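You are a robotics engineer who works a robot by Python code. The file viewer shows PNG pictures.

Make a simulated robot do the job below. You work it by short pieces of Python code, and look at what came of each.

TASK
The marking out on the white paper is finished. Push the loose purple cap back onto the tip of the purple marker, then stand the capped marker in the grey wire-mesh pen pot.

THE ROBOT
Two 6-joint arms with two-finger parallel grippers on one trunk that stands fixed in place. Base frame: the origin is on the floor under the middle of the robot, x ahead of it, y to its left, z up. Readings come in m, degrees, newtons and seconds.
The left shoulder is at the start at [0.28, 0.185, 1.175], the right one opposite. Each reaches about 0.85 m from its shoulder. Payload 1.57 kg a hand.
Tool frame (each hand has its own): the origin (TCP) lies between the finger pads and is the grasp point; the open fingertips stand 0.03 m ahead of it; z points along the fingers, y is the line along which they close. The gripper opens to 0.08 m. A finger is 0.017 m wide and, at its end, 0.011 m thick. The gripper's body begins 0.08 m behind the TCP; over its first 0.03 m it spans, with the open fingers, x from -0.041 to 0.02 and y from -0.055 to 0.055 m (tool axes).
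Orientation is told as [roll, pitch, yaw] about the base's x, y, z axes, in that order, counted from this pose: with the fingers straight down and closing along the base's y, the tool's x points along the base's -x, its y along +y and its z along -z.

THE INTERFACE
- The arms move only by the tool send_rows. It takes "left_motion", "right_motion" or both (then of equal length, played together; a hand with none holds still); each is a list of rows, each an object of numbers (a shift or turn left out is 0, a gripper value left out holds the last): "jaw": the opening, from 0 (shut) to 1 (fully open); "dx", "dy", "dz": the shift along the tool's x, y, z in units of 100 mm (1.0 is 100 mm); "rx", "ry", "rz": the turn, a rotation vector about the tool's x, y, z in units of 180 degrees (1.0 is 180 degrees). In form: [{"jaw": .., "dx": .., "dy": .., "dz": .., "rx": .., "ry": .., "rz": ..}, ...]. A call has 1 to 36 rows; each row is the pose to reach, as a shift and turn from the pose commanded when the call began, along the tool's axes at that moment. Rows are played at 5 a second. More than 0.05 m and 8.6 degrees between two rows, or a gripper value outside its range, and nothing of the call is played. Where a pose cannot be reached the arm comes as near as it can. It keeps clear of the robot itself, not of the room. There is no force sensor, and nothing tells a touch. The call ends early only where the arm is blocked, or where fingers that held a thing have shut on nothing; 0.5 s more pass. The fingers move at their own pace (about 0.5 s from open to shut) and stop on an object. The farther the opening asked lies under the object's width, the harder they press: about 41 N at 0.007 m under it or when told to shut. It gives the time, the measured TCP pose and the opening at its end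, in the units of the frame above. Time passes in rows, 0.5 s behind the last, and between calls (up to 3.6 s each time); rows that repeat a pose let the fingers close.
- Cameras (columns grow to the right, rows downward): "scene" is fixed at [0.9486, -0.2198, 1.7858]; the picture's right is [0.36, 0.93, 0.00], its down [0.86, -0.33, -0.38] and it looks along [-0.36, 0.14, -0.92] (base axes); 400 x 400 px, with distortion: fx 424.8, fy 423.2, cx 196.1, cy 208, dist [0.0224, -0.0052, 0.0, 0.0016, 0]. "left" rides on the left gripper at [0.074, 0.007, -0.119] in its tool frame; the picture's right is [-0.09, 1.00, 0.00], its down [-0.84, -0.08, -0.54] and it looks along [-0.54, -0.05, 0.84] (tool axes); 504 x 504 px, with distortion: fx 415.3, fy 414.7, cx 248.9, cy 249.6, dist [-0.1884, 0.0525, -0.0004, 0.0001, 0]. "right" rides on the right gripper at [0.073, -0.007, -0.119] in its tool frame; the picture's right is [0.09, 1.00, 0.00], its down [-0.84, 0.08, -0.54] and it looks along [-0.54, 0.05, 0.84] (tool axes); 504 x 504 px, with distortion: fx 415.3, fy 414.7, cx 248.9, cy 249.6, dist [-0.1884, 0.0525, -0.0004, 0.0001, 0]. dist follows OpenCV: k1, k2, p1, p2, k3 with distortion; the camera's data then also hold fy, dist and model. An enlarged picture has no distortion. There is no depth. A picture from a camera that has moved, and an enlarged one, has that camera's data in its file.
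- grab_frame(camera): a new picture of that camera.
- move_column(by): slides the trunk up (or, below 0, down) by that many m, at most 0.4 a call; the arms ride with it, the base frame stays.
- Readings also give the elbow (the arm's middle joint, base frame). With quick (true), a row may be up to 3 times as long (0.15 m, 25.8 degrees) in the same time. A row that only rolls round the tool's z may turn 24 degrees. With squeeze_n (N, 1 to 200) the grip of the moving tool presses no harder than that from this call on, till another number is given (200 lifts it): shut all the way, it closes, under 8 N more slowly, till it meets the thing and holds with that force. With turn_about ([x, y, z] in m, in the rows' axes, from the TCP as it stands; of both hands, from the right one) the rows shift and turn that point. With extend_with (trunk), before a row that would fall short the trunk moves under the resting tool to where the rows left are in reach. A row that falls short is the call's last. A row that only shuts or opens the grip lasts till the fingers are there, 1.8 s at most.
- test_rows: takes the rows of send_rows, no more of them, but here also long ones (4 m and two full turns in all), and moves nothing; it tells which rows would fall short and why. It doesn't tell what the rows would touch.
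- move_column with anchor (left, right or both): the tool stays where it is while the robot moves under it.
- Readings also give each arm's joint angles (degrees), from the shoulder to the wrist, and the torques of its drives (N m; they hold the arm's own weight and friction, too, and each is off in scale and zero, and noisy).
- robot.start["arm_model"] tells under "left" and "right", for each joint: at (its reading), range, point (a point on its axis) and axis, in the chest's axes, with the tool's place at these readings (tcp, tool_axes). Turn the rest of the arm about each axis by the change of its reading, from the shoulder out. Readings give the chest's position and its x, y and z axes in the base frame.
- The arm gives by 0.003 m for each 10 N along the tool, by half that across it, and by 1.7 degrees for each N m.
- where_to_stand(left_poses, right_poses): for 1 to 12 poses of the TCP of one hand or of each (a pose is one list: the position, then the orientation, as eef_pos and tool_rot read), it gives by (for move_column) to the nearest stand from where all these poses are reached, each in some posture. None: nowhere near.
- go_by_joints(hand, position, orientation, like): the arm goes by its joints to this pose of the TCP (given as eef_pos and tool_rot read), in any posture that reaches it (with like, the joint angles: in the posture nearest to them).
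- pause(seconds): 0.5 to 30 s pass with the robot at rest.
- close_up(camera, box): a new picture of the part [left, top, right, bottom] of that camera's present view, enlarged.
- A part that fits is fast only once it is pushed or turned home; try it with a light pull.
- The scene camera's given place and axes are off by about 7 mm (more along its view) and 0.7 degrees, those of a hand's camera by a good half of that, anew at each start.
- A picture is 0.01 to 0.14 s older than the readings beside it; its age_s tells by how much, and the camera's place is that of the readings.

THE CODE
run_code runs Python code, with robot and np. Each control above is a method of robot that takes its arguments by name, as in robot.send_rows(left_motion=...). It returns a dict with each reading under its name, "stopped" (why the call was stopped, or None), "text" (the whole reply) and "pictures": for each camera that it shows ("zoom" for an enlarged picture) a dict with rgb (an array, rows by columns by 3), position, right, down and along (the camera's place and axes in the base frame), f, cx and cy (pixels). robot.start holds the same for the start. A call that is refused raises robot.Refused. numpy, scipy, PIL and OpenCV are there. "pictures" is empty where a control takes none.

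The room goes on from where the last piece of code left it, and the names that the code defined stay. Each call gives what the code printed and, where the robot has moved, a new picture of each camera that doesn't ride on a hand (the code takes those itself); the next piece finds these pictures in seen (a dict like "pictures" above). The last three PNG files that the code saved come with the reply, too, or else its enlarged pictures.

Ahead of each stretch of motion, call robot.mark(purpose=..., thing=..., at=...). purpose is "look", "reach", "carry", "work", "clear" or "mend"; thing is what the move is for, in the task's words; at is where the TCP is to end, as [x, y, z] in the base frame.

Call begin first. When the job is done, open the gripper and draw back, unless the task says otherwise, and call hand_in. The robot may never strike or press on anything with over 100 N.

Request:
begin()

```text
The code runs in /workdir/runs/start0.
clock: 0.0
left_eef_pos: [0.5852, 0.1654, 1.2097]
left_tool_rot: [0.0, 0.0, 0.1]
left_width: 0.0799
left_joint angles: [-3.5, -2.5, 0.0, 113.1, 0.0, 69.3, 3.5]
left_joint torques: [0.54, -4.93, 0.0, -6.52, -0.06, 0.07, 0.08]
left_elbow: [0.3032, 0.1827, 1.5059]
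right_eef_pos: [0.5035, -0.3408, 1.1609]
right_tool_rot: [0.0, 0.0, 0.0]
right_width: 0.08
right_joint angles: [34.9, -5.2, 0.0, 126.3, 0.0, 58.8, -34.9]
right_joint torques: [0.07, -5.42, -0.05, -4.61, -0.01, 0.02, -0.03]
right_elbow: [0.286, -0.1874, 1.5057]
trunk travel left (down, up): [-0.77, 0.22]
chest position: [0.28, -0.0007, 1.1751]
chest axes: [[1.0, -0.0002, -0.0001], [0.0002, 1.0, 0.0], [0.0001, 0.0, 1.0]]
at 0 s; pictures: scene
```

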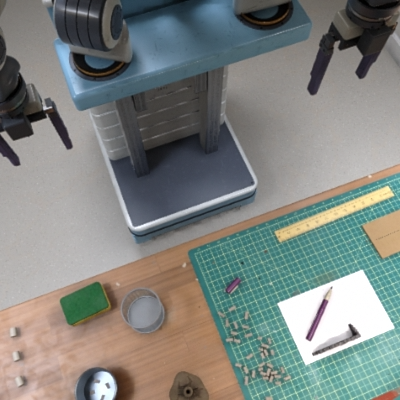

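```python
from PIL import Image
import pprint
print(robot.start.keys())
pprint.pprint({k:v for k,v in robot.start.items() if k not in('pictures',)})
p=robot.start['pictures']['scene']
print({k:v for k,v in p.items() if k!='rgb'})
z=robot.close_up(camera='scene',box=[200,240,360,400])
print({k:v for k,v in z['pictures']['zoom'].items() if k!='rgb'}, z['pictures']['zoom']['rgb'].shape)
Image.fromarray(z['pictures']['zoom']['rgb']).save('a.png')
L=robot.grab_frame(camera='left');R=robot.grab_frame(camera='right')
Image.fromarray(L['pictures']['left']['rgb']).save('b.png')
Image.fromarray(R['pictures']['right']['rgb']).save('c.png')
print({k:v for k,v in L['pictures']['left'].items() if k!='rgb'})
```

```text
dict_keys(['stopped', 'text', 'clock', 'left_eef_pos', 'left_tool_rot', 'left_width', 'left_joint angles', 'left_joint torques', 'left_elbow', 'right_eef_pos', 'right_tool_rot', 'right_width', 'right_joint angles', 'right_joint torques', 'right_elbow', 'trunk travel left (down, up)', 'chest position', 'chest axes', 'pictures', 'arm_model'])
{'arm_model': {'left': {'at': [-3.53, -2.45, 0.0, 113.12, 0.0, 69.34, 3.52],
                        'axis': [[-0.0001, 0.0, 1.0],
                                 [0.0616, 0.9981, 0.0],
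                                 [0.0, 0.0, 0.0],
                                 [0.0616, 0.9981, 0.0],
                                 [-0.9339, 0.0576, 0.3528],
                                 [0.0616, 0.9981, 0.0],
                                 [-0.0001, 0.0, 1.0]],
                        'point': [[-0.0001, 0.185, -0.0999],
                                  [-0.0001, 0.185, 0.0001],
                                  [-0.0043, 0.1853, 0.0986],
                                  [0.0212, 0.1837, 0.3299],
                                  [0.1208, 0.1776, 0.3302],
                                  [0.3059, 0.1661, 0.2603],
                                  [0.3059, 0.1661, 0.1903]],
                        'range': [[-112.0, 112.0],
                                  [-18.0, 155.0],
                                  [0.0, 0.0],
                                  [2.0, 147.0],
                                  [-164.0, 164.0],
                                  [-115.0, 115.0],
                                  [-172.0, 172.0]],
                        'slides': [False,
                                   False,
                                   False,
                                   False,
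                                   False,
                                   False,
                                   False],
                        'tcp': [0.3059, 0.1661, 0.0353],
                        'tool_axes': [[-1.0, 0.0003, -0.0001],
                                      [0.0003, 1.0, 0.0],
                                      [0.0001, 0.0, -1.0]]},
               'right': {'at': [34.86, -5.19, 0.0, 126.34, 0.0, 58.85, -34.86],
                         'axis': [[0.0001, 0.0, -1.0],
                                  [0.5716, 0.8206, 0.0],
                                  [0.0, 0.0, 0.0],
                                  [0.5716, 0.8206, 0.0],
                                  [0.7023, -0.4892, -0.5172],
                                  [0.5715, 0.8206, 0.0],
                                  [0.0001, -0.0001, -1.0]],
                         'point': [[-0.0001, -0.185, -0.0999],
                                   [-0.0001, -0.185, 0.0001],
                                   [-0.0074, -0.1799, 0.0983],
                                   [0.0045, -0.1882, 0.3306],
                                   [0.085, -0.2443, 0.3127],
                                   [0.2242, -0.3412, 0.2102],
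                                   [0.2242, -0.3412, 0.1402]],
                         'range': [[-112.0, 112.0],
                                   [-18.0, 155.0],
                                   [0.0, 0.0],
                                   [2.0, 147.0],
                                   [-164.0, 164.0],
                                   [-115.0, 115.0],
                                   [-172.0, 172.0]],
                         'slides': [False,
                                    False,
                                    False,
                                    False,
                                    False,
                                    False,
                                    False],
                         'tcp': [0.2242, -0.3412, -0.0148],
                         'tool_axes': [[-1.0, 0.0, -0.0001],
                                       [0.0, 1.0, -0.0001],
                                       [0.0001, -0.0001, -1.0]]}},
 'chest axes': [[1.0, -0.0002, -0.0001],
                [0.0002, 1.0, 0.0],
                [0.0001, 0.0, 1.0]],
 'chest position': [0.28, -0.0007, 1.1751],
 'clock': 0.0,
 'left_eef_pos': [0.5852, 0.1654, 1.2097],
 'left_elbow': [0.3032, 0.1827, 1.5059],
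 'left_joint angles': [-3.5, -2.5, 0.0, 113.1, 0.0, 69.3, 3.5],
 'left_joint torques': [0.54, -4.93, 0.0, -6.52, -0.06, 0.07, 0.08],
 'left_tool_rot': [0.0, 0.0, 0.1],
 'left_width': 0.0799,
 'right_eef_pos': [0.5035, -0.3408, 1.1609],
 'right_elbow': [0.286, -0.1874, 1.5057],
 'right_joint angles': [34.9, -5.2, 0.0, 126.3, 0.0, 58.8, -34.9],
 'right_joint torques': [0.07, -5.42, -0.05, -4.61, -0.01, 0.02, -0.03],
 'right_tool_rot': [0.0, 0.0, 0.0],
 'right_width': 0.08,
 'stopped': None,
 'text': 'clock: 0.0\n'
         'left_eef_pos: [0.5852, 0.1654, 1.2097]\n'
         'left_tool_rot: [0.0, 0.0, 0.1]\n'
         'left_width: 0.0799\n'
         'left_joint angles: [-3.5, -2.5, 0.0, 113.1, 0.0, 69.3, 3.5]\n'
         'left_joint torques: [0.54, -4.93, 0.0, -6.52, -0.06, 0.07, 0.08]\n'
         'left_elbow: [0.3032, 0.1827, 1.5059]\n'
         'right_eef_pos: [0.5035, -0.3408, 1.1609]\n'
         'right_tool_rot: [0.0, 0.0, 0.0]\n'
         'right_width: 0.08\n'
         'right_joint angles: [34.9, -5.2, 0.0, 126.3, 0.0, 58.8, -34.9]\n'
         'right_joint torques: [0.07, -5.42, -0.05, -4.61, -0.01, 0.02, '
         '-0.03]\n'
         'right_elbow: [0.286, -0.1874, 1.5057]\n'
         'trunk travel left (down, up): [-0.77, 0.22]\n'
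         'chest position: [0.28, -0.0007, 1.1751]\n'
         'chest axes: [[1.0, -0.0002, -0.0001], [0.0002, 1.0, 0.0], [0.0001, '
         '0.0, 1.0]]',
 'trunk travel left (down, up)': [-0.77, 0.22]}
{'position': array([ 0.9486, -0.2198,  1.7858]), 'right': array([0.361 , 0.9326, 0.    ]), 'down': array([ 0.862 , -0.3336, -0.3816]), 'along': array([-0.3559,  0.1377, -0.9243]), 'f': 424.8, 'cx': 196.1, 'cy': 208.0, 'fy': 423.2, 'dist': array([ 0.0224, -0.0052,  0.    ,  0.0016,  0.    ]), 'model': 'radial', 'age_s': 0.083}
{'position': array([ 0.9486, -0.2198,  1.7858]), 'right': array([0.361 , 0.9326, 0.    ]), 'down': array([ 0.862 , -0.3336, -0.3816]), 'along': array([-0.3559,  0.1377, -0.9243]), 'f': 1062.4, 'cx': -8.7, 'cy': -79.9, 'age_s': 0.083} (400, 400, 3)
{'position': array([0.5109, 0.1723, 1.3298]), 'right': array([9.260e-02, 9.957e-01, 1.000e-04]), 'down': array([ 0.8366, -0.0778,  0.5422]), 'along': array([ 0.5399, -0.0502, -0.8402]), 'f': 415.3, 'cx': 248.9, 'cy': 249.6, 'fy': 414.7, 'dist': array([-1.884e-01,  5.250e-02, -4.000e-04,  1.000e-04,  0.000e+00]), 'model': 'radial', 'age_s': 0.035}
at 0 s; pictures: a.png, b.png, c.png
```

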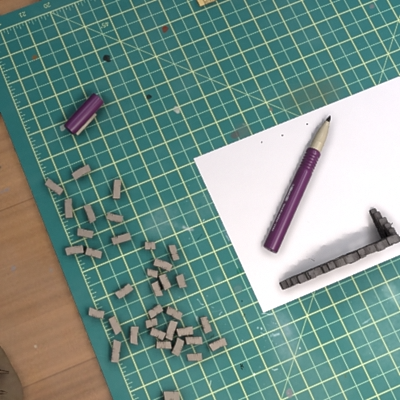

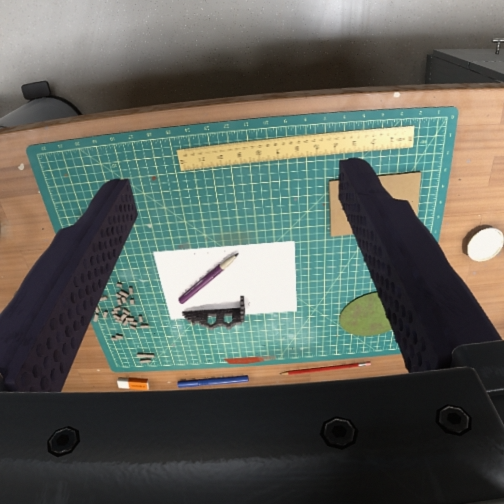

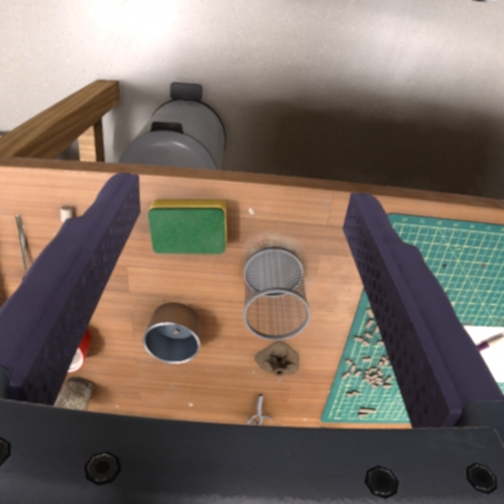

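```python
import cv2
from scipy.spatial.transform import Rotation as Ro
def ray(p,u,v):
    K=np.array([[p['f'],0,p['cx']],[0,p.get('fy',p['f']),p['cy']],[0,0,1.]])
    d=np.array(p.get('dist',np.zeros(5)),float)
    xy=cv2.undistortPointsIter(np.array([[[u,v]]],float),K,d,None,None,(3,100,1e-9))[0,0]
    r=xy[0]*np.array(p['right'])+xy[1]*np.array(p['down'])+np.array(p['along'])
    return np.array(p['position']),r/np.linalg.norm(r)
def onz(p,u,v,z):
    o,r=ray(p,u,v); return o+r*(z-o[2])/r[2]
def tri(*rs):
    A=np.zeros((3,3));b=np.zeros(3)
    for o,r in rs:
        M=np.eye(3)-np.outer(r,r);A+=M;b+=M@o
    x=np.linalg.solve(A,b)
    return x,[float(np.linalg.norm(np.cross(x-o,r))) for o,r in rs]
def proj(p,X):
    X=np.atleast_2d(X)-p['position']
    c=np.stack([X@p['right'],X@p['down'],X@p['along']],1)
    K=np.array([[p['f'],0,p['cx']],[0,p.get('fy',p['f']),p['cy']],[0,0,1.]])
    return cv2.projectPoints(c,np.zeros(3),np.zeros(3),K,np.array(p.get('dist',np.zeros(5)),float))[0][:,0]
def zoom(cam,box):
    return robot.close_up(camera=cam,box=list(box))['pictures']['zoom']
def save(ps,name,s=1):
    if isinstance(ps,dict): ps=[ps]
    ims=[p['rgb'] for p in ps]
    h=max(i.shape[0] for i in ims)
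    im=np.hstack([np.pad(i,((0,h-i.shape[0]),(0,0),(0,0))) for i in ims])
    if s!=1: im=cv2.resize(im,None,fx=s,fy=s,interpolation=cv2.INTER_CUBIC)
    Image.fromarray(im).save(name)
np.set_printoptions(precision=4,suppress=True)
S0=robot.start['pictures']['scene'];L0=L['pictures']['left'];R0=R['pictures']['right']
zs_cap=zoom('scene',[208,261,258,311])
zs_mk=zoom('scene',[285,279,355,349])
zs_pot=zoom('scene',[108,276,178,346])
zl_mk=zoom('left',[165,235,265,335])
zr_pot=zoom('right',[220,238,330,348])
save([zs_cap,zs_mk],'a.png',2);save([zl_mk],'b.png',2);save([zs_pot,zr_pot],'c.png',1.5)
```

```text
at 0 s; pictures: a.png, b.png, c.png
```

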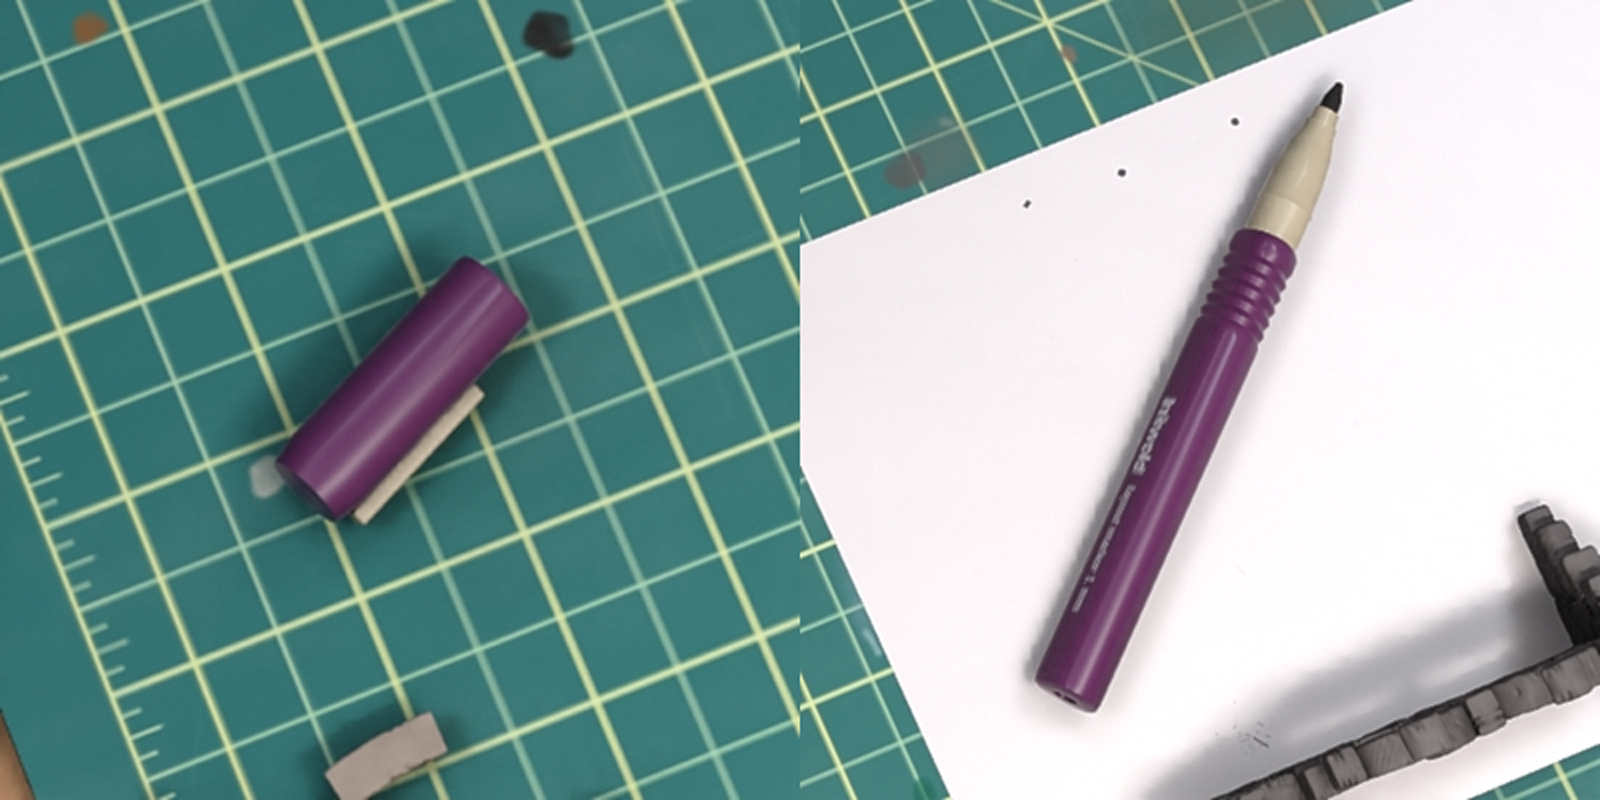

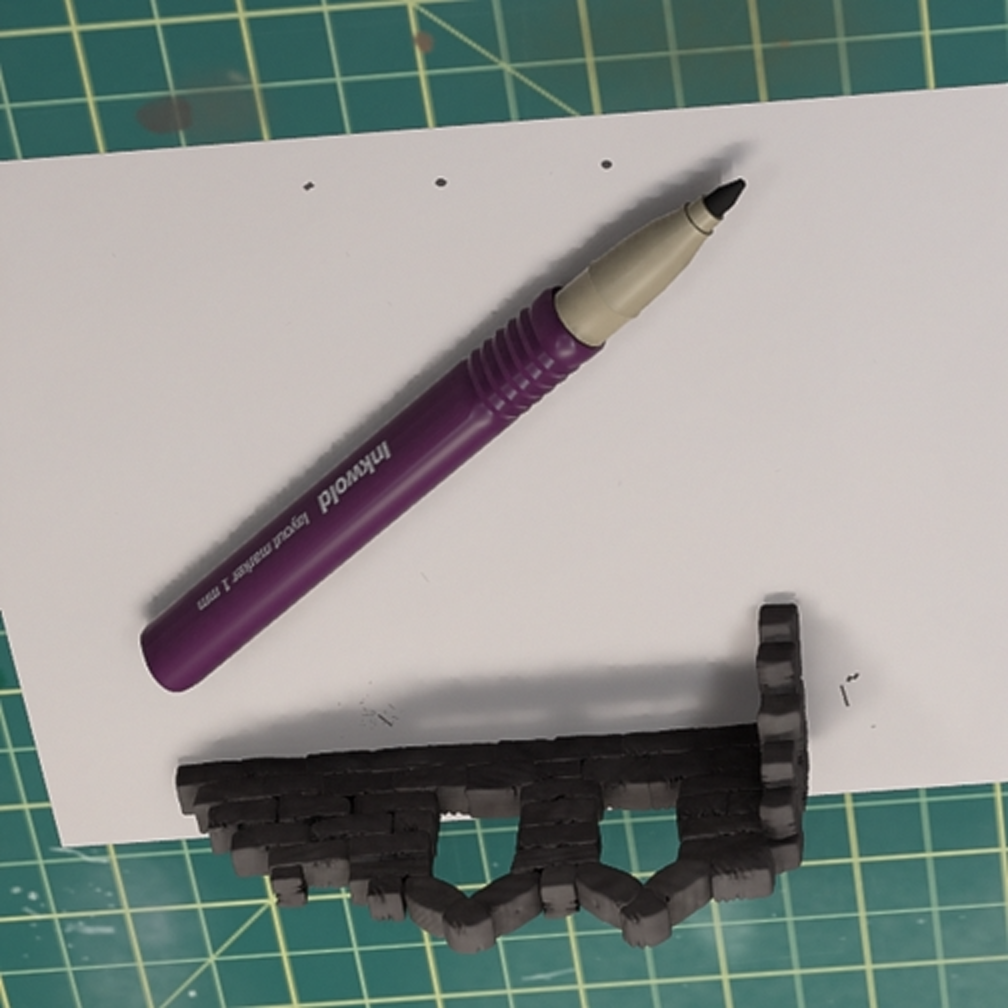

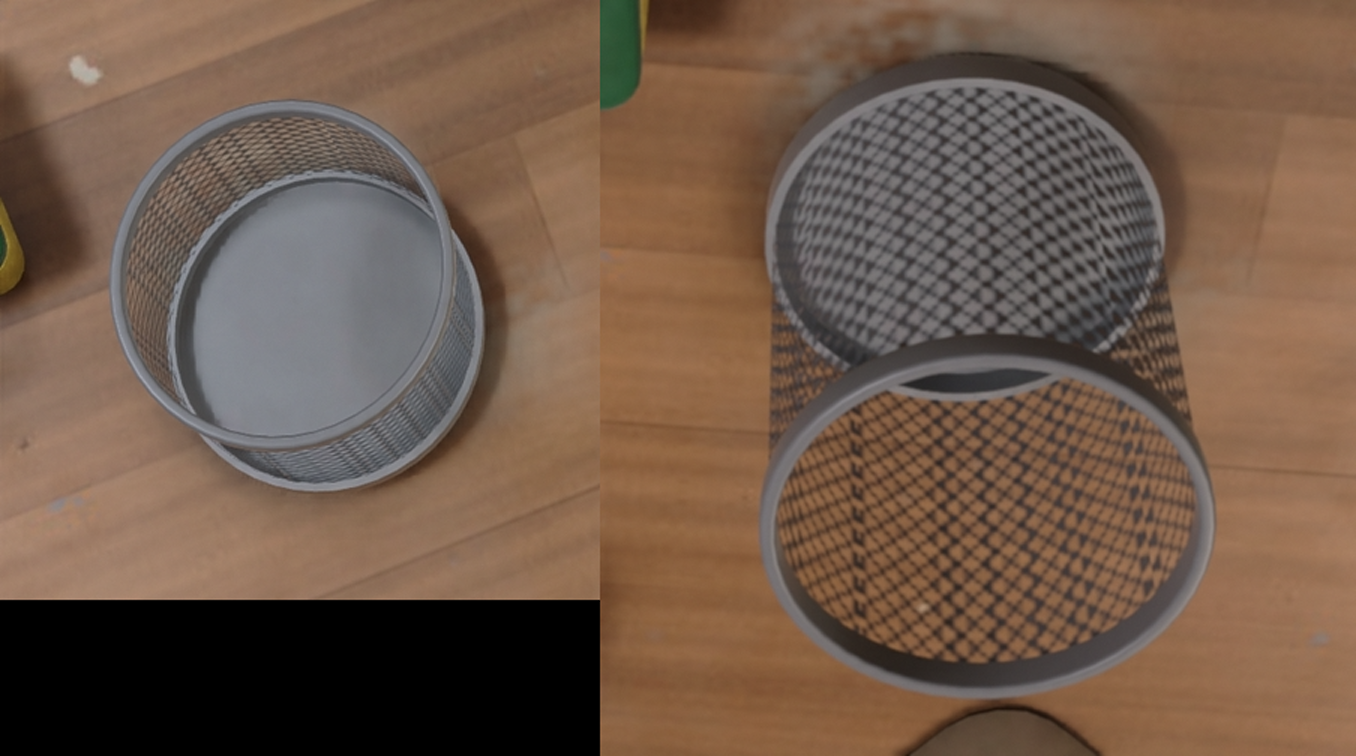

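```python
def px(u,v,s,off=0): return ((u-off+.5)/s-.5,(v+.5)/s-.5)
for n,a,b in [('d1',(1027,204),(308,186)),('d2',(1121.5,173),(441,182.5)),('d3',(1235,121.5),(606.5,164)),('spot',(1069,54),(424,41)),('tip',(1340,84),(744,181)),('shoulder',(1268,240),(577,318)),('tail',(1066,695),(160,662)),('wallcorner',(1535,512),(778,620))]:
    print(n,tri(ray(zs_mk,*px(*a,2,800)),ray(zl_mk,*px(*b,2))))
print('pot top',tri(ray(zs_pot,*px(283,273,1.5)),ray(zr_pot,*px(988,526,1.5,600))))
print('pot bot',tri(ray(zs_pot,*px(326,330,1.5)),ray(zr_pot,*px(965,238,1.5,600))))
print('white',tri(ray(zs_pot,*px(85,70,1.5)),ray(R0,251,211)))
```

```text
d1 (array([0.8589, 0.0678, 0.802 ]), [0.0133291910572181, 0.013329191057218007])
d2 (array([0.8604, 0.0884, 0.8016]), [0.01336358048564913, 0.0133635804856491])
d3 (array([0.8595, 0.1143, 0.8014]), [0.013503420145884541, 0.0135034201458844])
spot (array([0.8347, 0.0895, 0.8019]), [0.01335457479607461, 0.013354574796074627])
tip (array([0.8611, 0.1356, 0.8066]), [0.013513995852329454, 0.013513995852329597])
shoulder (array([0.8836, 0.1071, 0.8076]), [0.013587369542056154, 0.013587369542056275])
tail (array([0.9465, 0.0299, 0.8076]), [0.01397639691528174, 0.013976396915281781])
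wallcorner (array([0.9501, 0.1319, 0.8036]), [0.013671911447475631, 0.01367191144747554])
pot top (array([ 0.7735, -0.2782,  0.8924]), [0.004109689647085437, 0.0041096896470855])
pot bot (array([ 0.774 , -0.2778,  0.8022]), [0.004139264572986389, 0.0041392645729863165])
white (array([ 0.6823, -0.3181,  0.7942]), [0.004678034963151309, 0.004678034963151363])
at 0 s; pictures: none, as the robot has not moved
```

```python
zlf=[zoom('left',[70,150,170,250]),zoom('left',[315,135,415,235])]
zrf=[zoom('right',[70,150,170,250]),zoom('right',[320,170,420,270])]
zsf=[zoom('scene',[0,80,100,180]),zoom('scene',[300,5,400,105])]
save(zlf,'a.png',1.5);save(zrf,'b.png',1.5);save(zsf,'c.png',2)
```

```text
at 0 s; pictures: a.png, b.png, c.png
```

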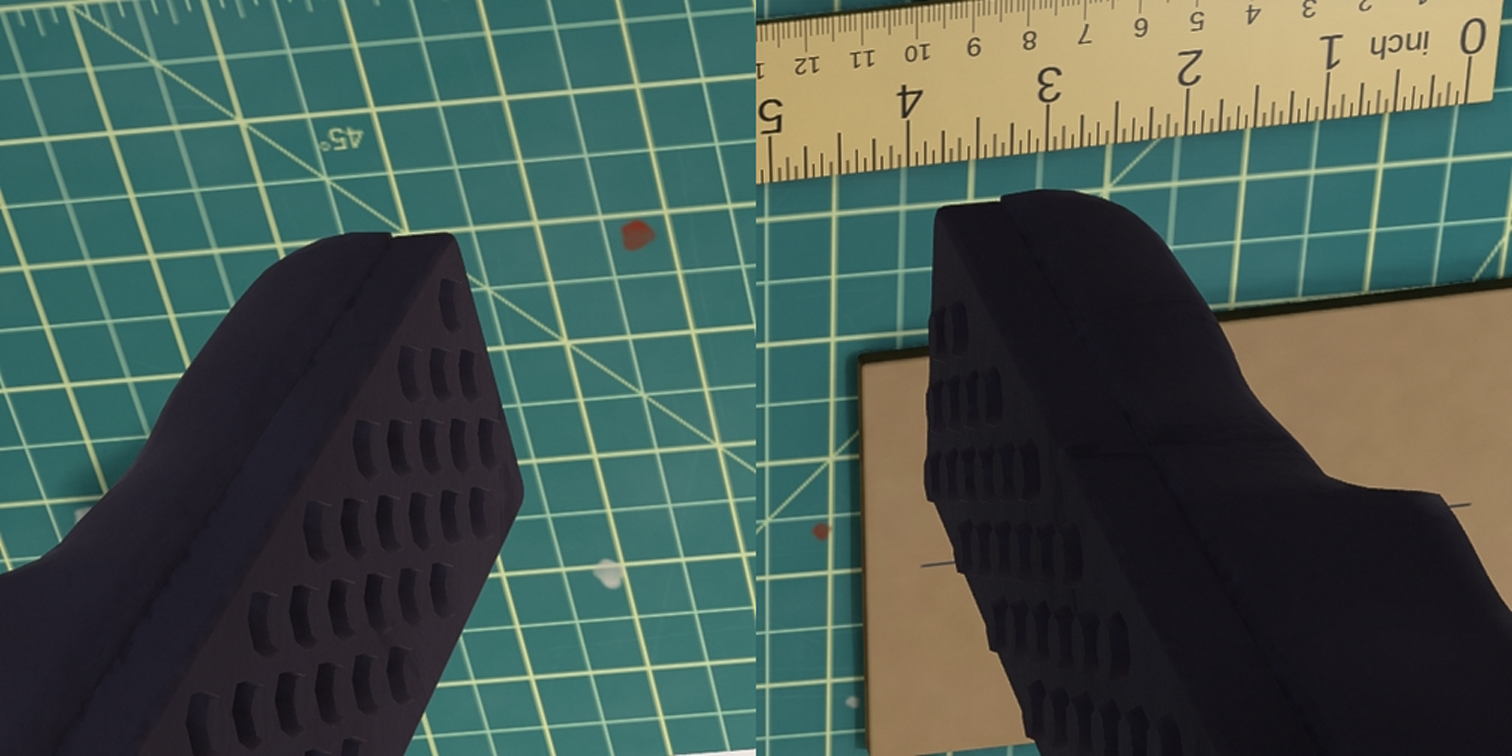

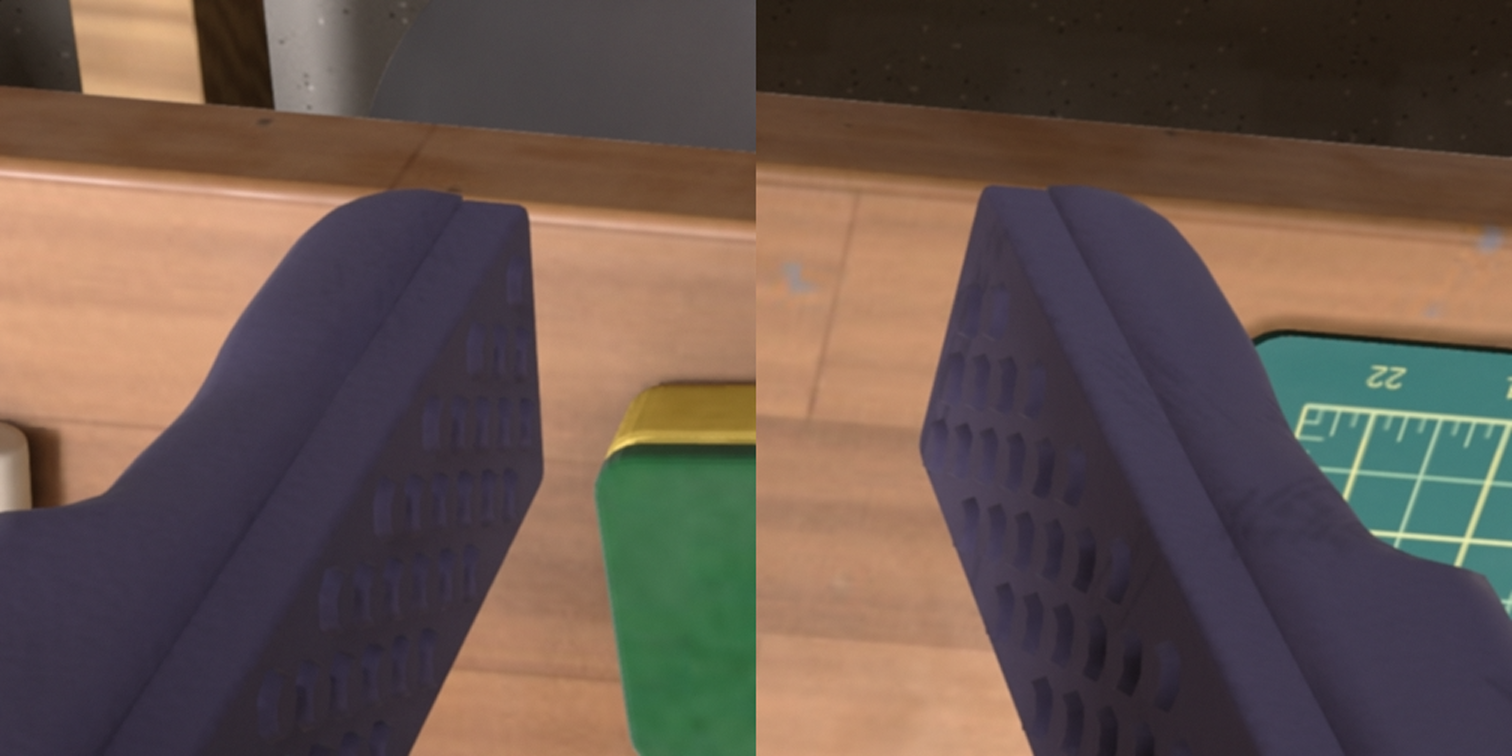

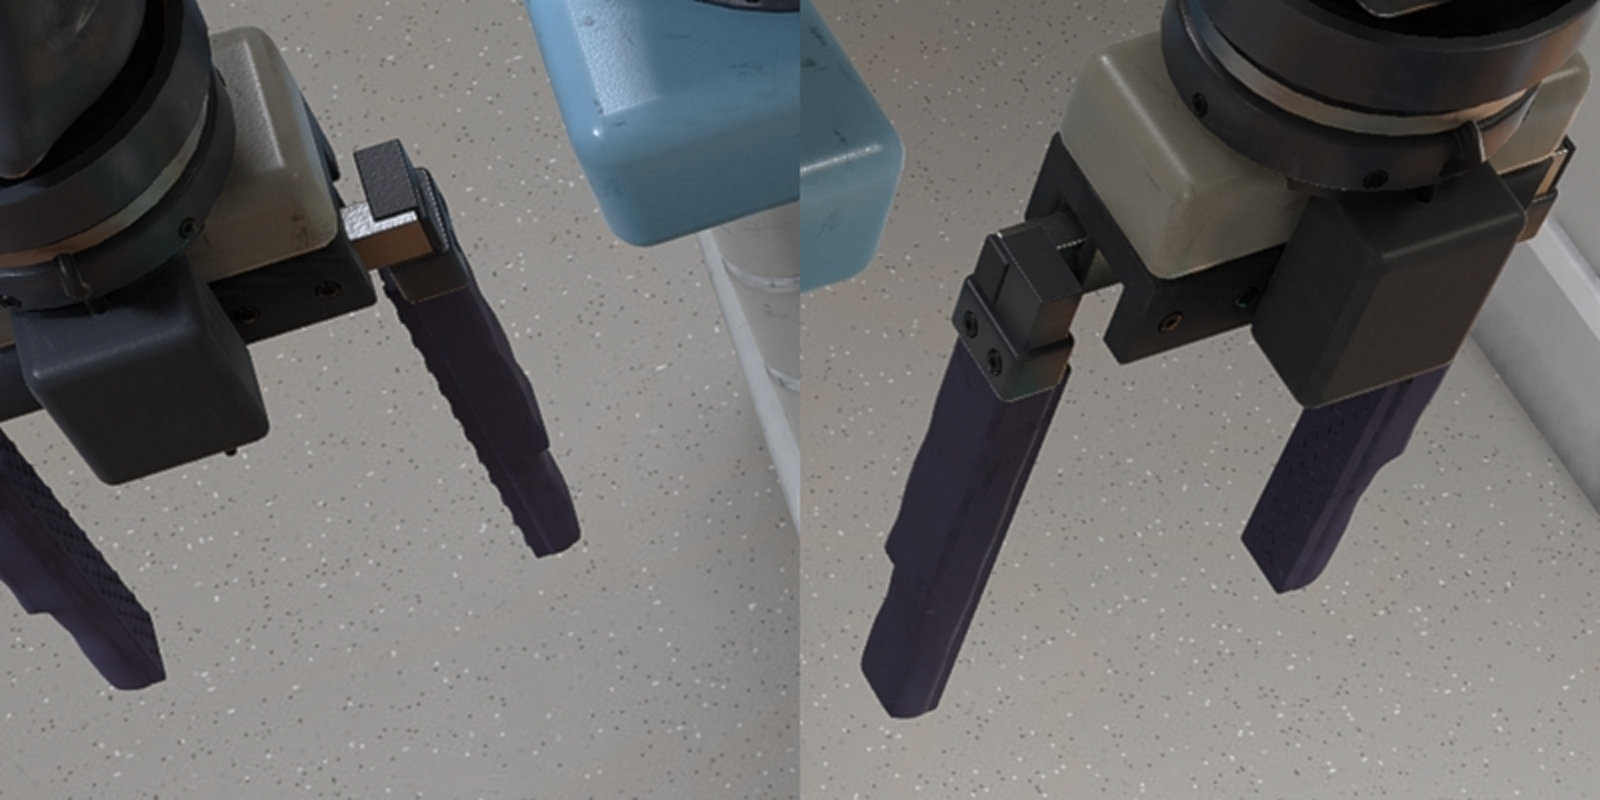

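```python
from scipy.optimize import least_squares
B=np.diag([-1.,1,-1])
def Rt(rpy): return Ro.from_euler('xyz',rpy,degrees=True).as_matrix()@B
def rpy(Rm): return Ro.from_matrix(Rm@B).as_euler('xyz',degrees=True)
def pose(r,h): return np.array(r[h+'_eef_pos'],float),Rt(r[h+'_tool_rot'])
def Rc(p):
    M=np.stack([p['right'],p['down'],p['along']],1);u,s,v=np.linalg.svd(M);return u@v
for h,p in(('left',L0),('right',R0)):
    t,Rm=pose(L,h);print(h,Rm.T@(p['position']-t),Rm.T@Rc(p))
print(L['text']);print({k:v for k,v in zlf[0].items() if k!='rgb'})
def tiles(cam,us,vs,w):
    return [zoom(cam,[u,v,u+w,v+w]) for v in vs for u in us]
TS=tiles('scene',[180,290],[180,290],110)
TS_tab=tiles('scene',[0,90],[250],150)
TL0=tiles('left',[20,160,300],[90,230],160)
TR0=[zoom('right',[344,200,504,360]),zoom('right',[300,280,460,440])]
save(TS,'a.png');save(TL0[:3],'b.png');save(TR0,'c.png',1.5)
```

```text
Traceback (most recent call last):
  File "code5", line 10, in <module>
    t,Rm=pose(L,h);print(h,Rm.T@(p['position']-t),Rm.T@Rc(p))
         ~~~~^^^^^
  File "code5", line 6, in pose
    def pose(r,h): return np.array(r[h+'_eef_pos'],float),Rt(r[h+'_tool_rot'])
                                   ~^^^^^^^^^^^^^^
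KeyError: 'left_eef_pos'
at 0 s; pictures: none, as the robot has not moved
```

```python
for h,p in(('left',L0),('right',R0)):
    t,Rm=pose(robot.start,h);print(h,Rm.T@(p['position']-t),Rm.T@Rc(p))
print(L['text']);print({k:v for k,v in zlf[0].items() if k!='rgb'})
def tiles(cam,us,vs,w):
    return [zoom(cam,[u,v,u+w,v+w]) for v in vs for u in us]
TS=tiles('scene',[180,290],[180,290],110)
TS_tab=tiles('scene',[0,90],[250],150)
TL0=tiles('left',[20,160,300],[90,230],160)
TR0=[zoom('right',[344,200,504,360]),zoom('right',[300,280,460,440])]
save(TS,'a.png');save(TL0[:3],'b.png');save(TR0,'c.png',1.5)
```

```text
left [ 0.0743  0.007  -0.1201] [[-0.0943 -0.8365 -0.5398]
 [ 0.9955 -0.0793 -0.0511]
 [-0.0001 -0.5422  0.8402]]
right [ 0.0717 -0.008  -0.1185] [[ 0.0917 -0.8366 -0.54  ]
 [ 0.9958  0.0769  0.0499]
 [-0.0003 -0.5423  0.8402]]
taken
{'position': array([0.5109, 0.1723, 1.3298]), 'right': array([0.0926, 0.9957, 0.0001]), 'down': array([ 0.8366, -0.0778,  0.5422]), 'along': array([ 0.5399, -0.0502, -0.8402]), 'f': 1934.6, 'cx': 874.0, 'cy': 494.4, 'age_s': 0.035}
at 0 s; pictures: a.png, b.png, c.png
```

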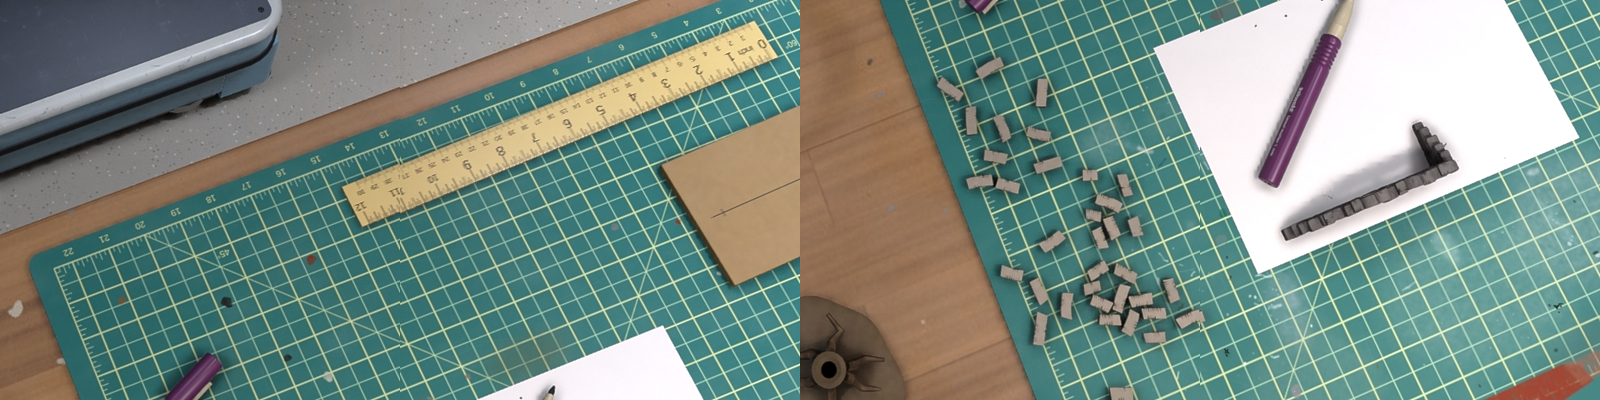

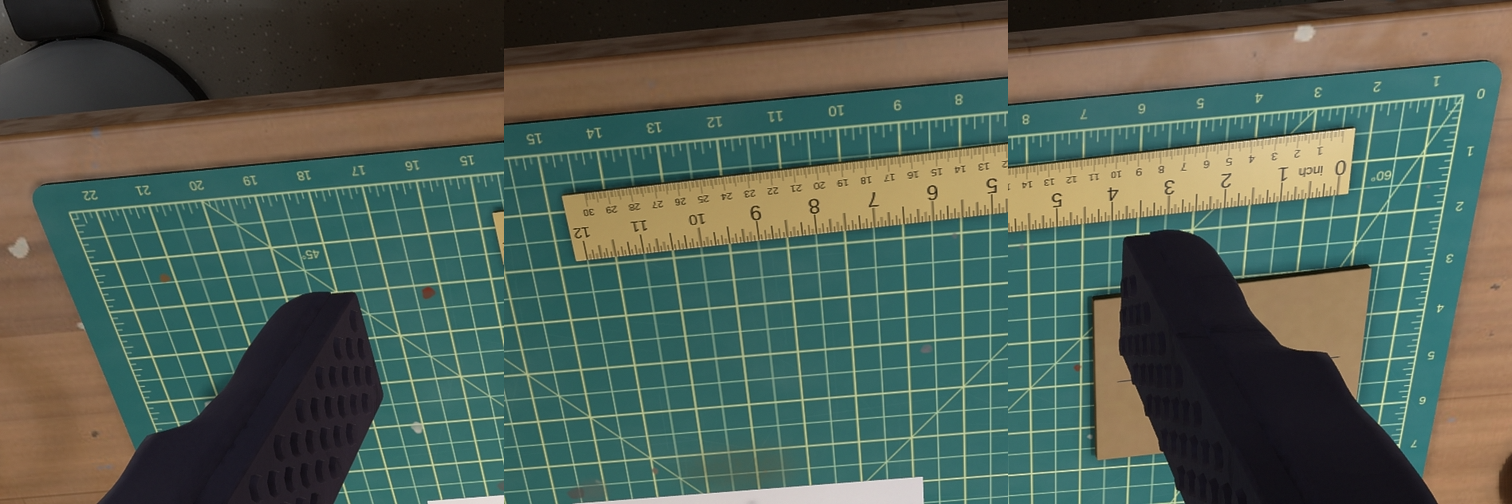

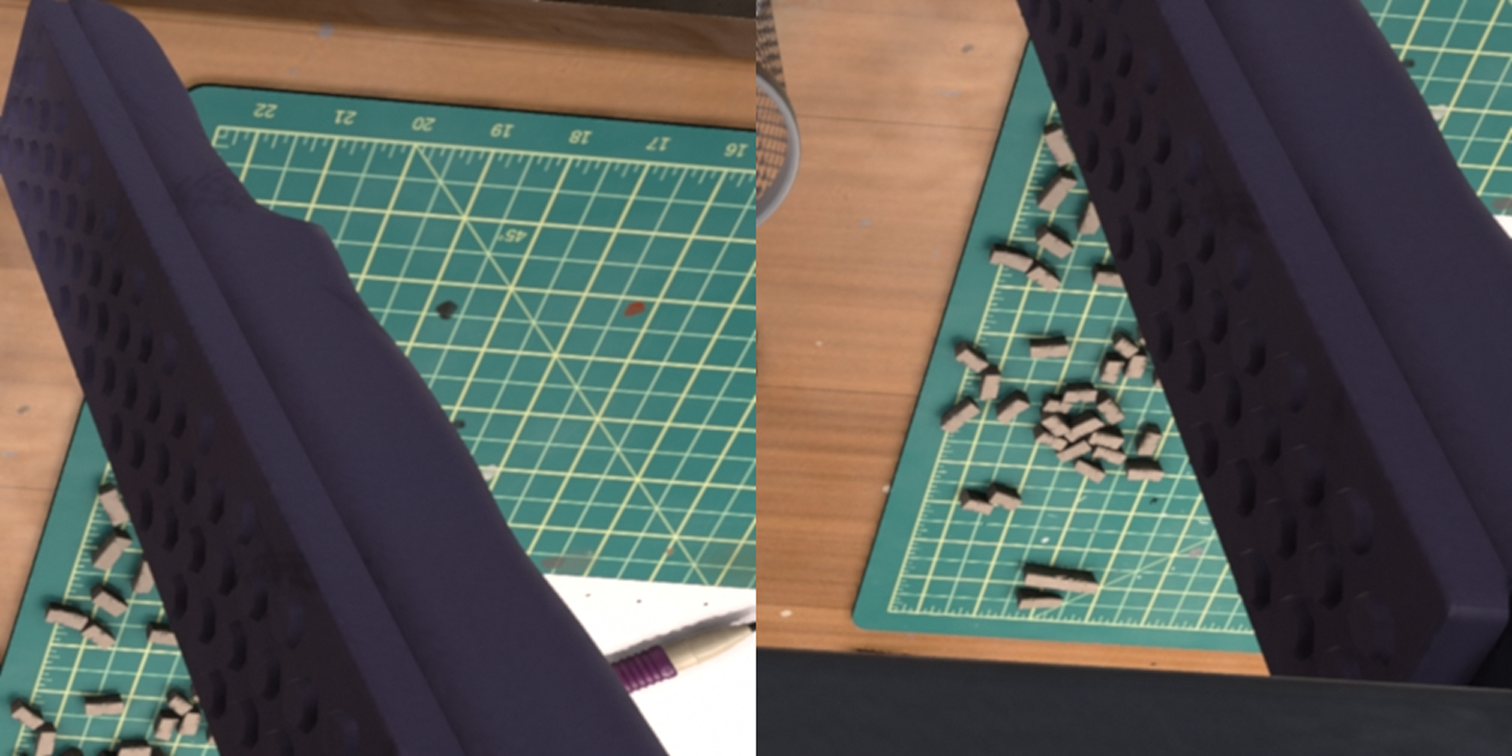

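```python
CAMS=['scene','left','right']
MNT={'left':np.array([0.074,0.007,-0.119]),'right':np.array([0.073,-0.007,-0.119])}
MR={'left':Rt([0,0,0.02]).T@Rc(L0),'right':Rt([0,0,0]).T@Rc(R0)}
views=[]   # dict(cam,t,R)
def addview(cam,p,r=None):
    v=dict(cam=cam,t=np.array(p['position']),R=Rc(p))
    if cam!='scene' and r is not None:
        t,Rm=pose(r,cam); t2=t+Rm@MNT[cam]; R2=Rm@MR[cam]
        dr=Ro.from_matrix(v['R'].T@R2).as_rotvec()
        print('view',len(views),cam,'reading-cam diff mm',(t2-v['t'])*1e3,np.degrees(dr))
        v['t']=(v['t']+t2)/2; v['R']=v['R']@Ro.from_rotvec(dr/2).as_matrix()
    views.append(v);return len(views)-1
vS=addview('scene',S0);vL=addview('left',L0,robot.start);vR=addview('right',R0,robot.start)
def nrm(p,u,v): return np.array([(u-p['cx'])/p['f'],(v-p['cy'])/p['f']])
# pad observations: (view, handview, xy, toolpoint)
pads=[]
def padobs(view,hv,p,uv,s,off,pt): pads.append((view,hv,nrm(p,*px(*uv,s,off)),np.array(pt)))
w=.0085
padobs(vL,vL,zlf[0],(456,231),1.5,0,[w,-.04,.03]);padobs(vL,vL,zlf[0],(526,495),1.5,0,[-w,-.04,.03])
padobs(vL,vL,zlf[1],(935,206),1.5,756,[w,.04,.03]);padobs(vL,vL,zlf[1],(928,480),1.5,756,[-w,.04,.03])
padobs(vR,vR,zrf[0],(528,205),1.5,0,[w,-.04,.03]);padobs(vR,vR,zrf[0],(545,480),1.5,0,[-w,-.04,.03])
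padobs(vR,vR,zrf[1],(984,184),1.5,756,[w,.04,.03]);padobs(vR,vR,zrf[1],(918,450),1.5,756,[-w,.04,.03])
padobs(vS,vR,zsf[0],(166,679),2,0,[-w,-.04,.03]);padobs(vS,vR,zsf[0],(537,558),2,0,[-w,.04,.03])
padobs(vS,vL,zsf[1],(1279,593),2,800,[-w,.04,.03]);padobs(vS,vL,zsf[1],(1240,538),2,800,[w,.04,.03]);padobs(vS,vL,zsf[1],(937,710),2,800,[-w,-.04,.03])
grid={}  # view -> (xy Nx2, ab Nx2)
grid[vS]=(np.array([nrm(TS[0],55,270),nrm(TS[0],148,235)]),np.array([[0,0],[0,5.]]))
grid[vL]=(np.array([nrm(TL0[0],70,213),nrm(TL0[0],203,201),nrm(TL0[2],1463-1008,95)]),np.array([[0,0],[0,5.],[0,45]]))
grid[vR]=(np.array([nrm(TR0[0],*px(218,127,1.5)),nrm(TR0[0],*px(416,144,1.5))]),np.array([[0,0],[0,5.]]))
# params: 18 cam, 6 mat (x,y,z,yaw,pa,pb), 3 pad (dw,dy,dz), 6/view
X=np.zeros(27);X[18:24]=[.67,-.15,.80,0,.0127,.0127]
def unpack(X,i):
    v=views[i];c=CAMS.index(v['cam']);d=X[6*c:6*c+6]
    e=X[27+6*i:33+6*i] if len(X)>=33+6*i else np.zeros(6)
    t0=v['t']+e[:3];R0_=v['R']@Ro.from_rotvec(e[3:]).as_matrix()
    return t0+R0_@d[:3],R0_@Ro.from_rotvec(d[3:]).as_matrix(),t0,R0_
def toolof(X,i):
    _,_,t0,R0_=unpack(X,i);h=views[i]['cam'];Rm=R0_@MR[h].T;return t0-Rm@MNT[h],Rm
def matpt(X,ab):
    x,y,z,yw,pa,pb=X[18:24];a=ab[...,0]*pa;b=ab[...,1]*pb
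    return np.stack([x+a*np.cos(yw)-b*np.sin(yw),y+a*np.sin(yw)+b*np.cos(yw),z+0*a],-1)
def resid(X,show=False):
    r=[]
    for i,(xy,ab) in grid.items():
        t,Rm,_,_=unpack(X,i);c=(matpt(X,ab)-t)@Rm;e=(c[:,:2]/c[:,2:]-xy)
        if show: print('grid',i,len(e),'rms px',np.sqrt((e**2).mean())*420)
        r.append(e.ravel()/(0.0005*max(1,np.sqrt(len(e)/40))))
    for i,hv,xy,pt in pads:
        t,Rm,_,_=unpack(X,i);tt,RR=toolof(X,hv)
        q=pt+X[24:27]*np.sign(pt)
        c=(tt+RR@q-t)@Rm;e=c[:2]/c[2]-xy
        if show=='all': print('pad',i,e*c[2]*1e3)
        r.append(e*c[2]/0.0004)
    for c in range(3):
        s=[.007,.007,.010]+[np.radians(.7)]*3 if c==0 else [.004]*3+[np.radians(.4)]*3
        r.append(X[6*c:6*c+6]/s)
    r.append([(X[22]-X[23])/.0001,(X[23]-.0127)/.0005]);r.append(X[24:27]/.0007)
    for i in range(len(views)): r.append(X[27+6*i:33+6*i]/([.0005]*3+[np.radians(.06)]*3))
    return np.concatenate(r)
def solve(show=True):
    global X
    X=np.concatenate([X,np.zeros(27+6*len(views)-len(X))])
    s=least_squares(resid,X,x_scale=1e-3,loss='soft_l1',f_scale=2.);X=s.x
    sd=np.sqrt(np.diag(np.linalg.inv(s.jac.T@s.jac)))
    resid(X,show)
    for c in range(3): print(CAMS[c],X[6*c:6*c+3]*1e3,np.degrees(X[6*c+3:6*c+6]),'sd',(sd[6*c:6*c+3]*1e3).round(2))
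    print('mat',X[18:22],X[22:24]*1e3,'sd',sd[18:21]*1e3,'pad',X[24:27]*1e3)
solve('all')
def fix(p,i):
    t,Rm,_,_=unpack(X,i);q=dict(p);q.update(position=t,right=Rm[:,0],down=Rm[:,1],along=Rm[:,2]);return q
def overlay(p,pts,col=(255,0,0),r=1):
    q=dict(p);im=p['rgb'].copy()
    for u,v in proj(p,pts):
        if -5<u<2000 and -5<v<2000: cv2.circle(im,(int(round(u)),int(round(v))),r,col,-1)
    q['rgb']=im;return q
AB=np.array([[a,b] for a in range(0,33) for b in range(0,46)],float)
G=matpt(X,AB[(AB[:,0]%2==0)&(AB[:,1]%2==1)])
save([overlay(fix(p,vS),G) for p in TS],'a.png');save([overlay(fix(p,vL),G) for p in TL0[3:]],'b.png');save([overlay(fix(p,vR),G) for p in TR0],'c.png',1.5)
```

```text
view 1 left reading-cam diff mm [ 0.2879 -0.0292 -1.1   ] [ 0.      0.0434 -0.0672]
view 2 right reading-cam diff mm [-1.3  1.   0.5] [0. 0. 0.]
grid 0 2 rms px 0.4317488085353775
grid 1 3 rms px 0.2281771441864138
grid 2 2 rms px 0.3903666253417096
pad 1 [0.2227 0.0601]
pad 1 [0.2097 0.0232]
pad 1 [-0.1276 -0.1047]
pad 1 [-0.2675  0.0206]
pad 2 [-0.0184 -0.0185]
pad 2 [-0.101  -0.1011]
pad 2 [0.0128 0.1239]
pad 2 [0.094  0.0789]
pad 0 [0.0047 0.0045]
pad 0 [ 0.036  -0.0398]
pad 0 [-0.0819  0.2958]
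pad 0 [ 0.2009 -0.3111]
pad 0 [-0.1778 -0.0599]
scene [-5.9034 -4.3925 12.86  ] [-0.5233 -0.2742  0.0438] sd [4.15 4.72 1.74]
left [2.1362 6.2579 2.5823] [-0.0159  1.0687  0.289 ] sd [0.85 0.95 1.23]
right [3.5354 0.9541 4.0092] [ 0.5769 -0.4711 -0.2027] sd [0.68 1.06 1.21]
mat [ 0.678  -0.1284  0.7917  0.0007] [12.6691 12.6691] sd [1.8444 1.1535 4.0102] pad [-0.2899  0.8694 -0.091 ]
at 0 s; pictures: a.png, b.png, c.png
```

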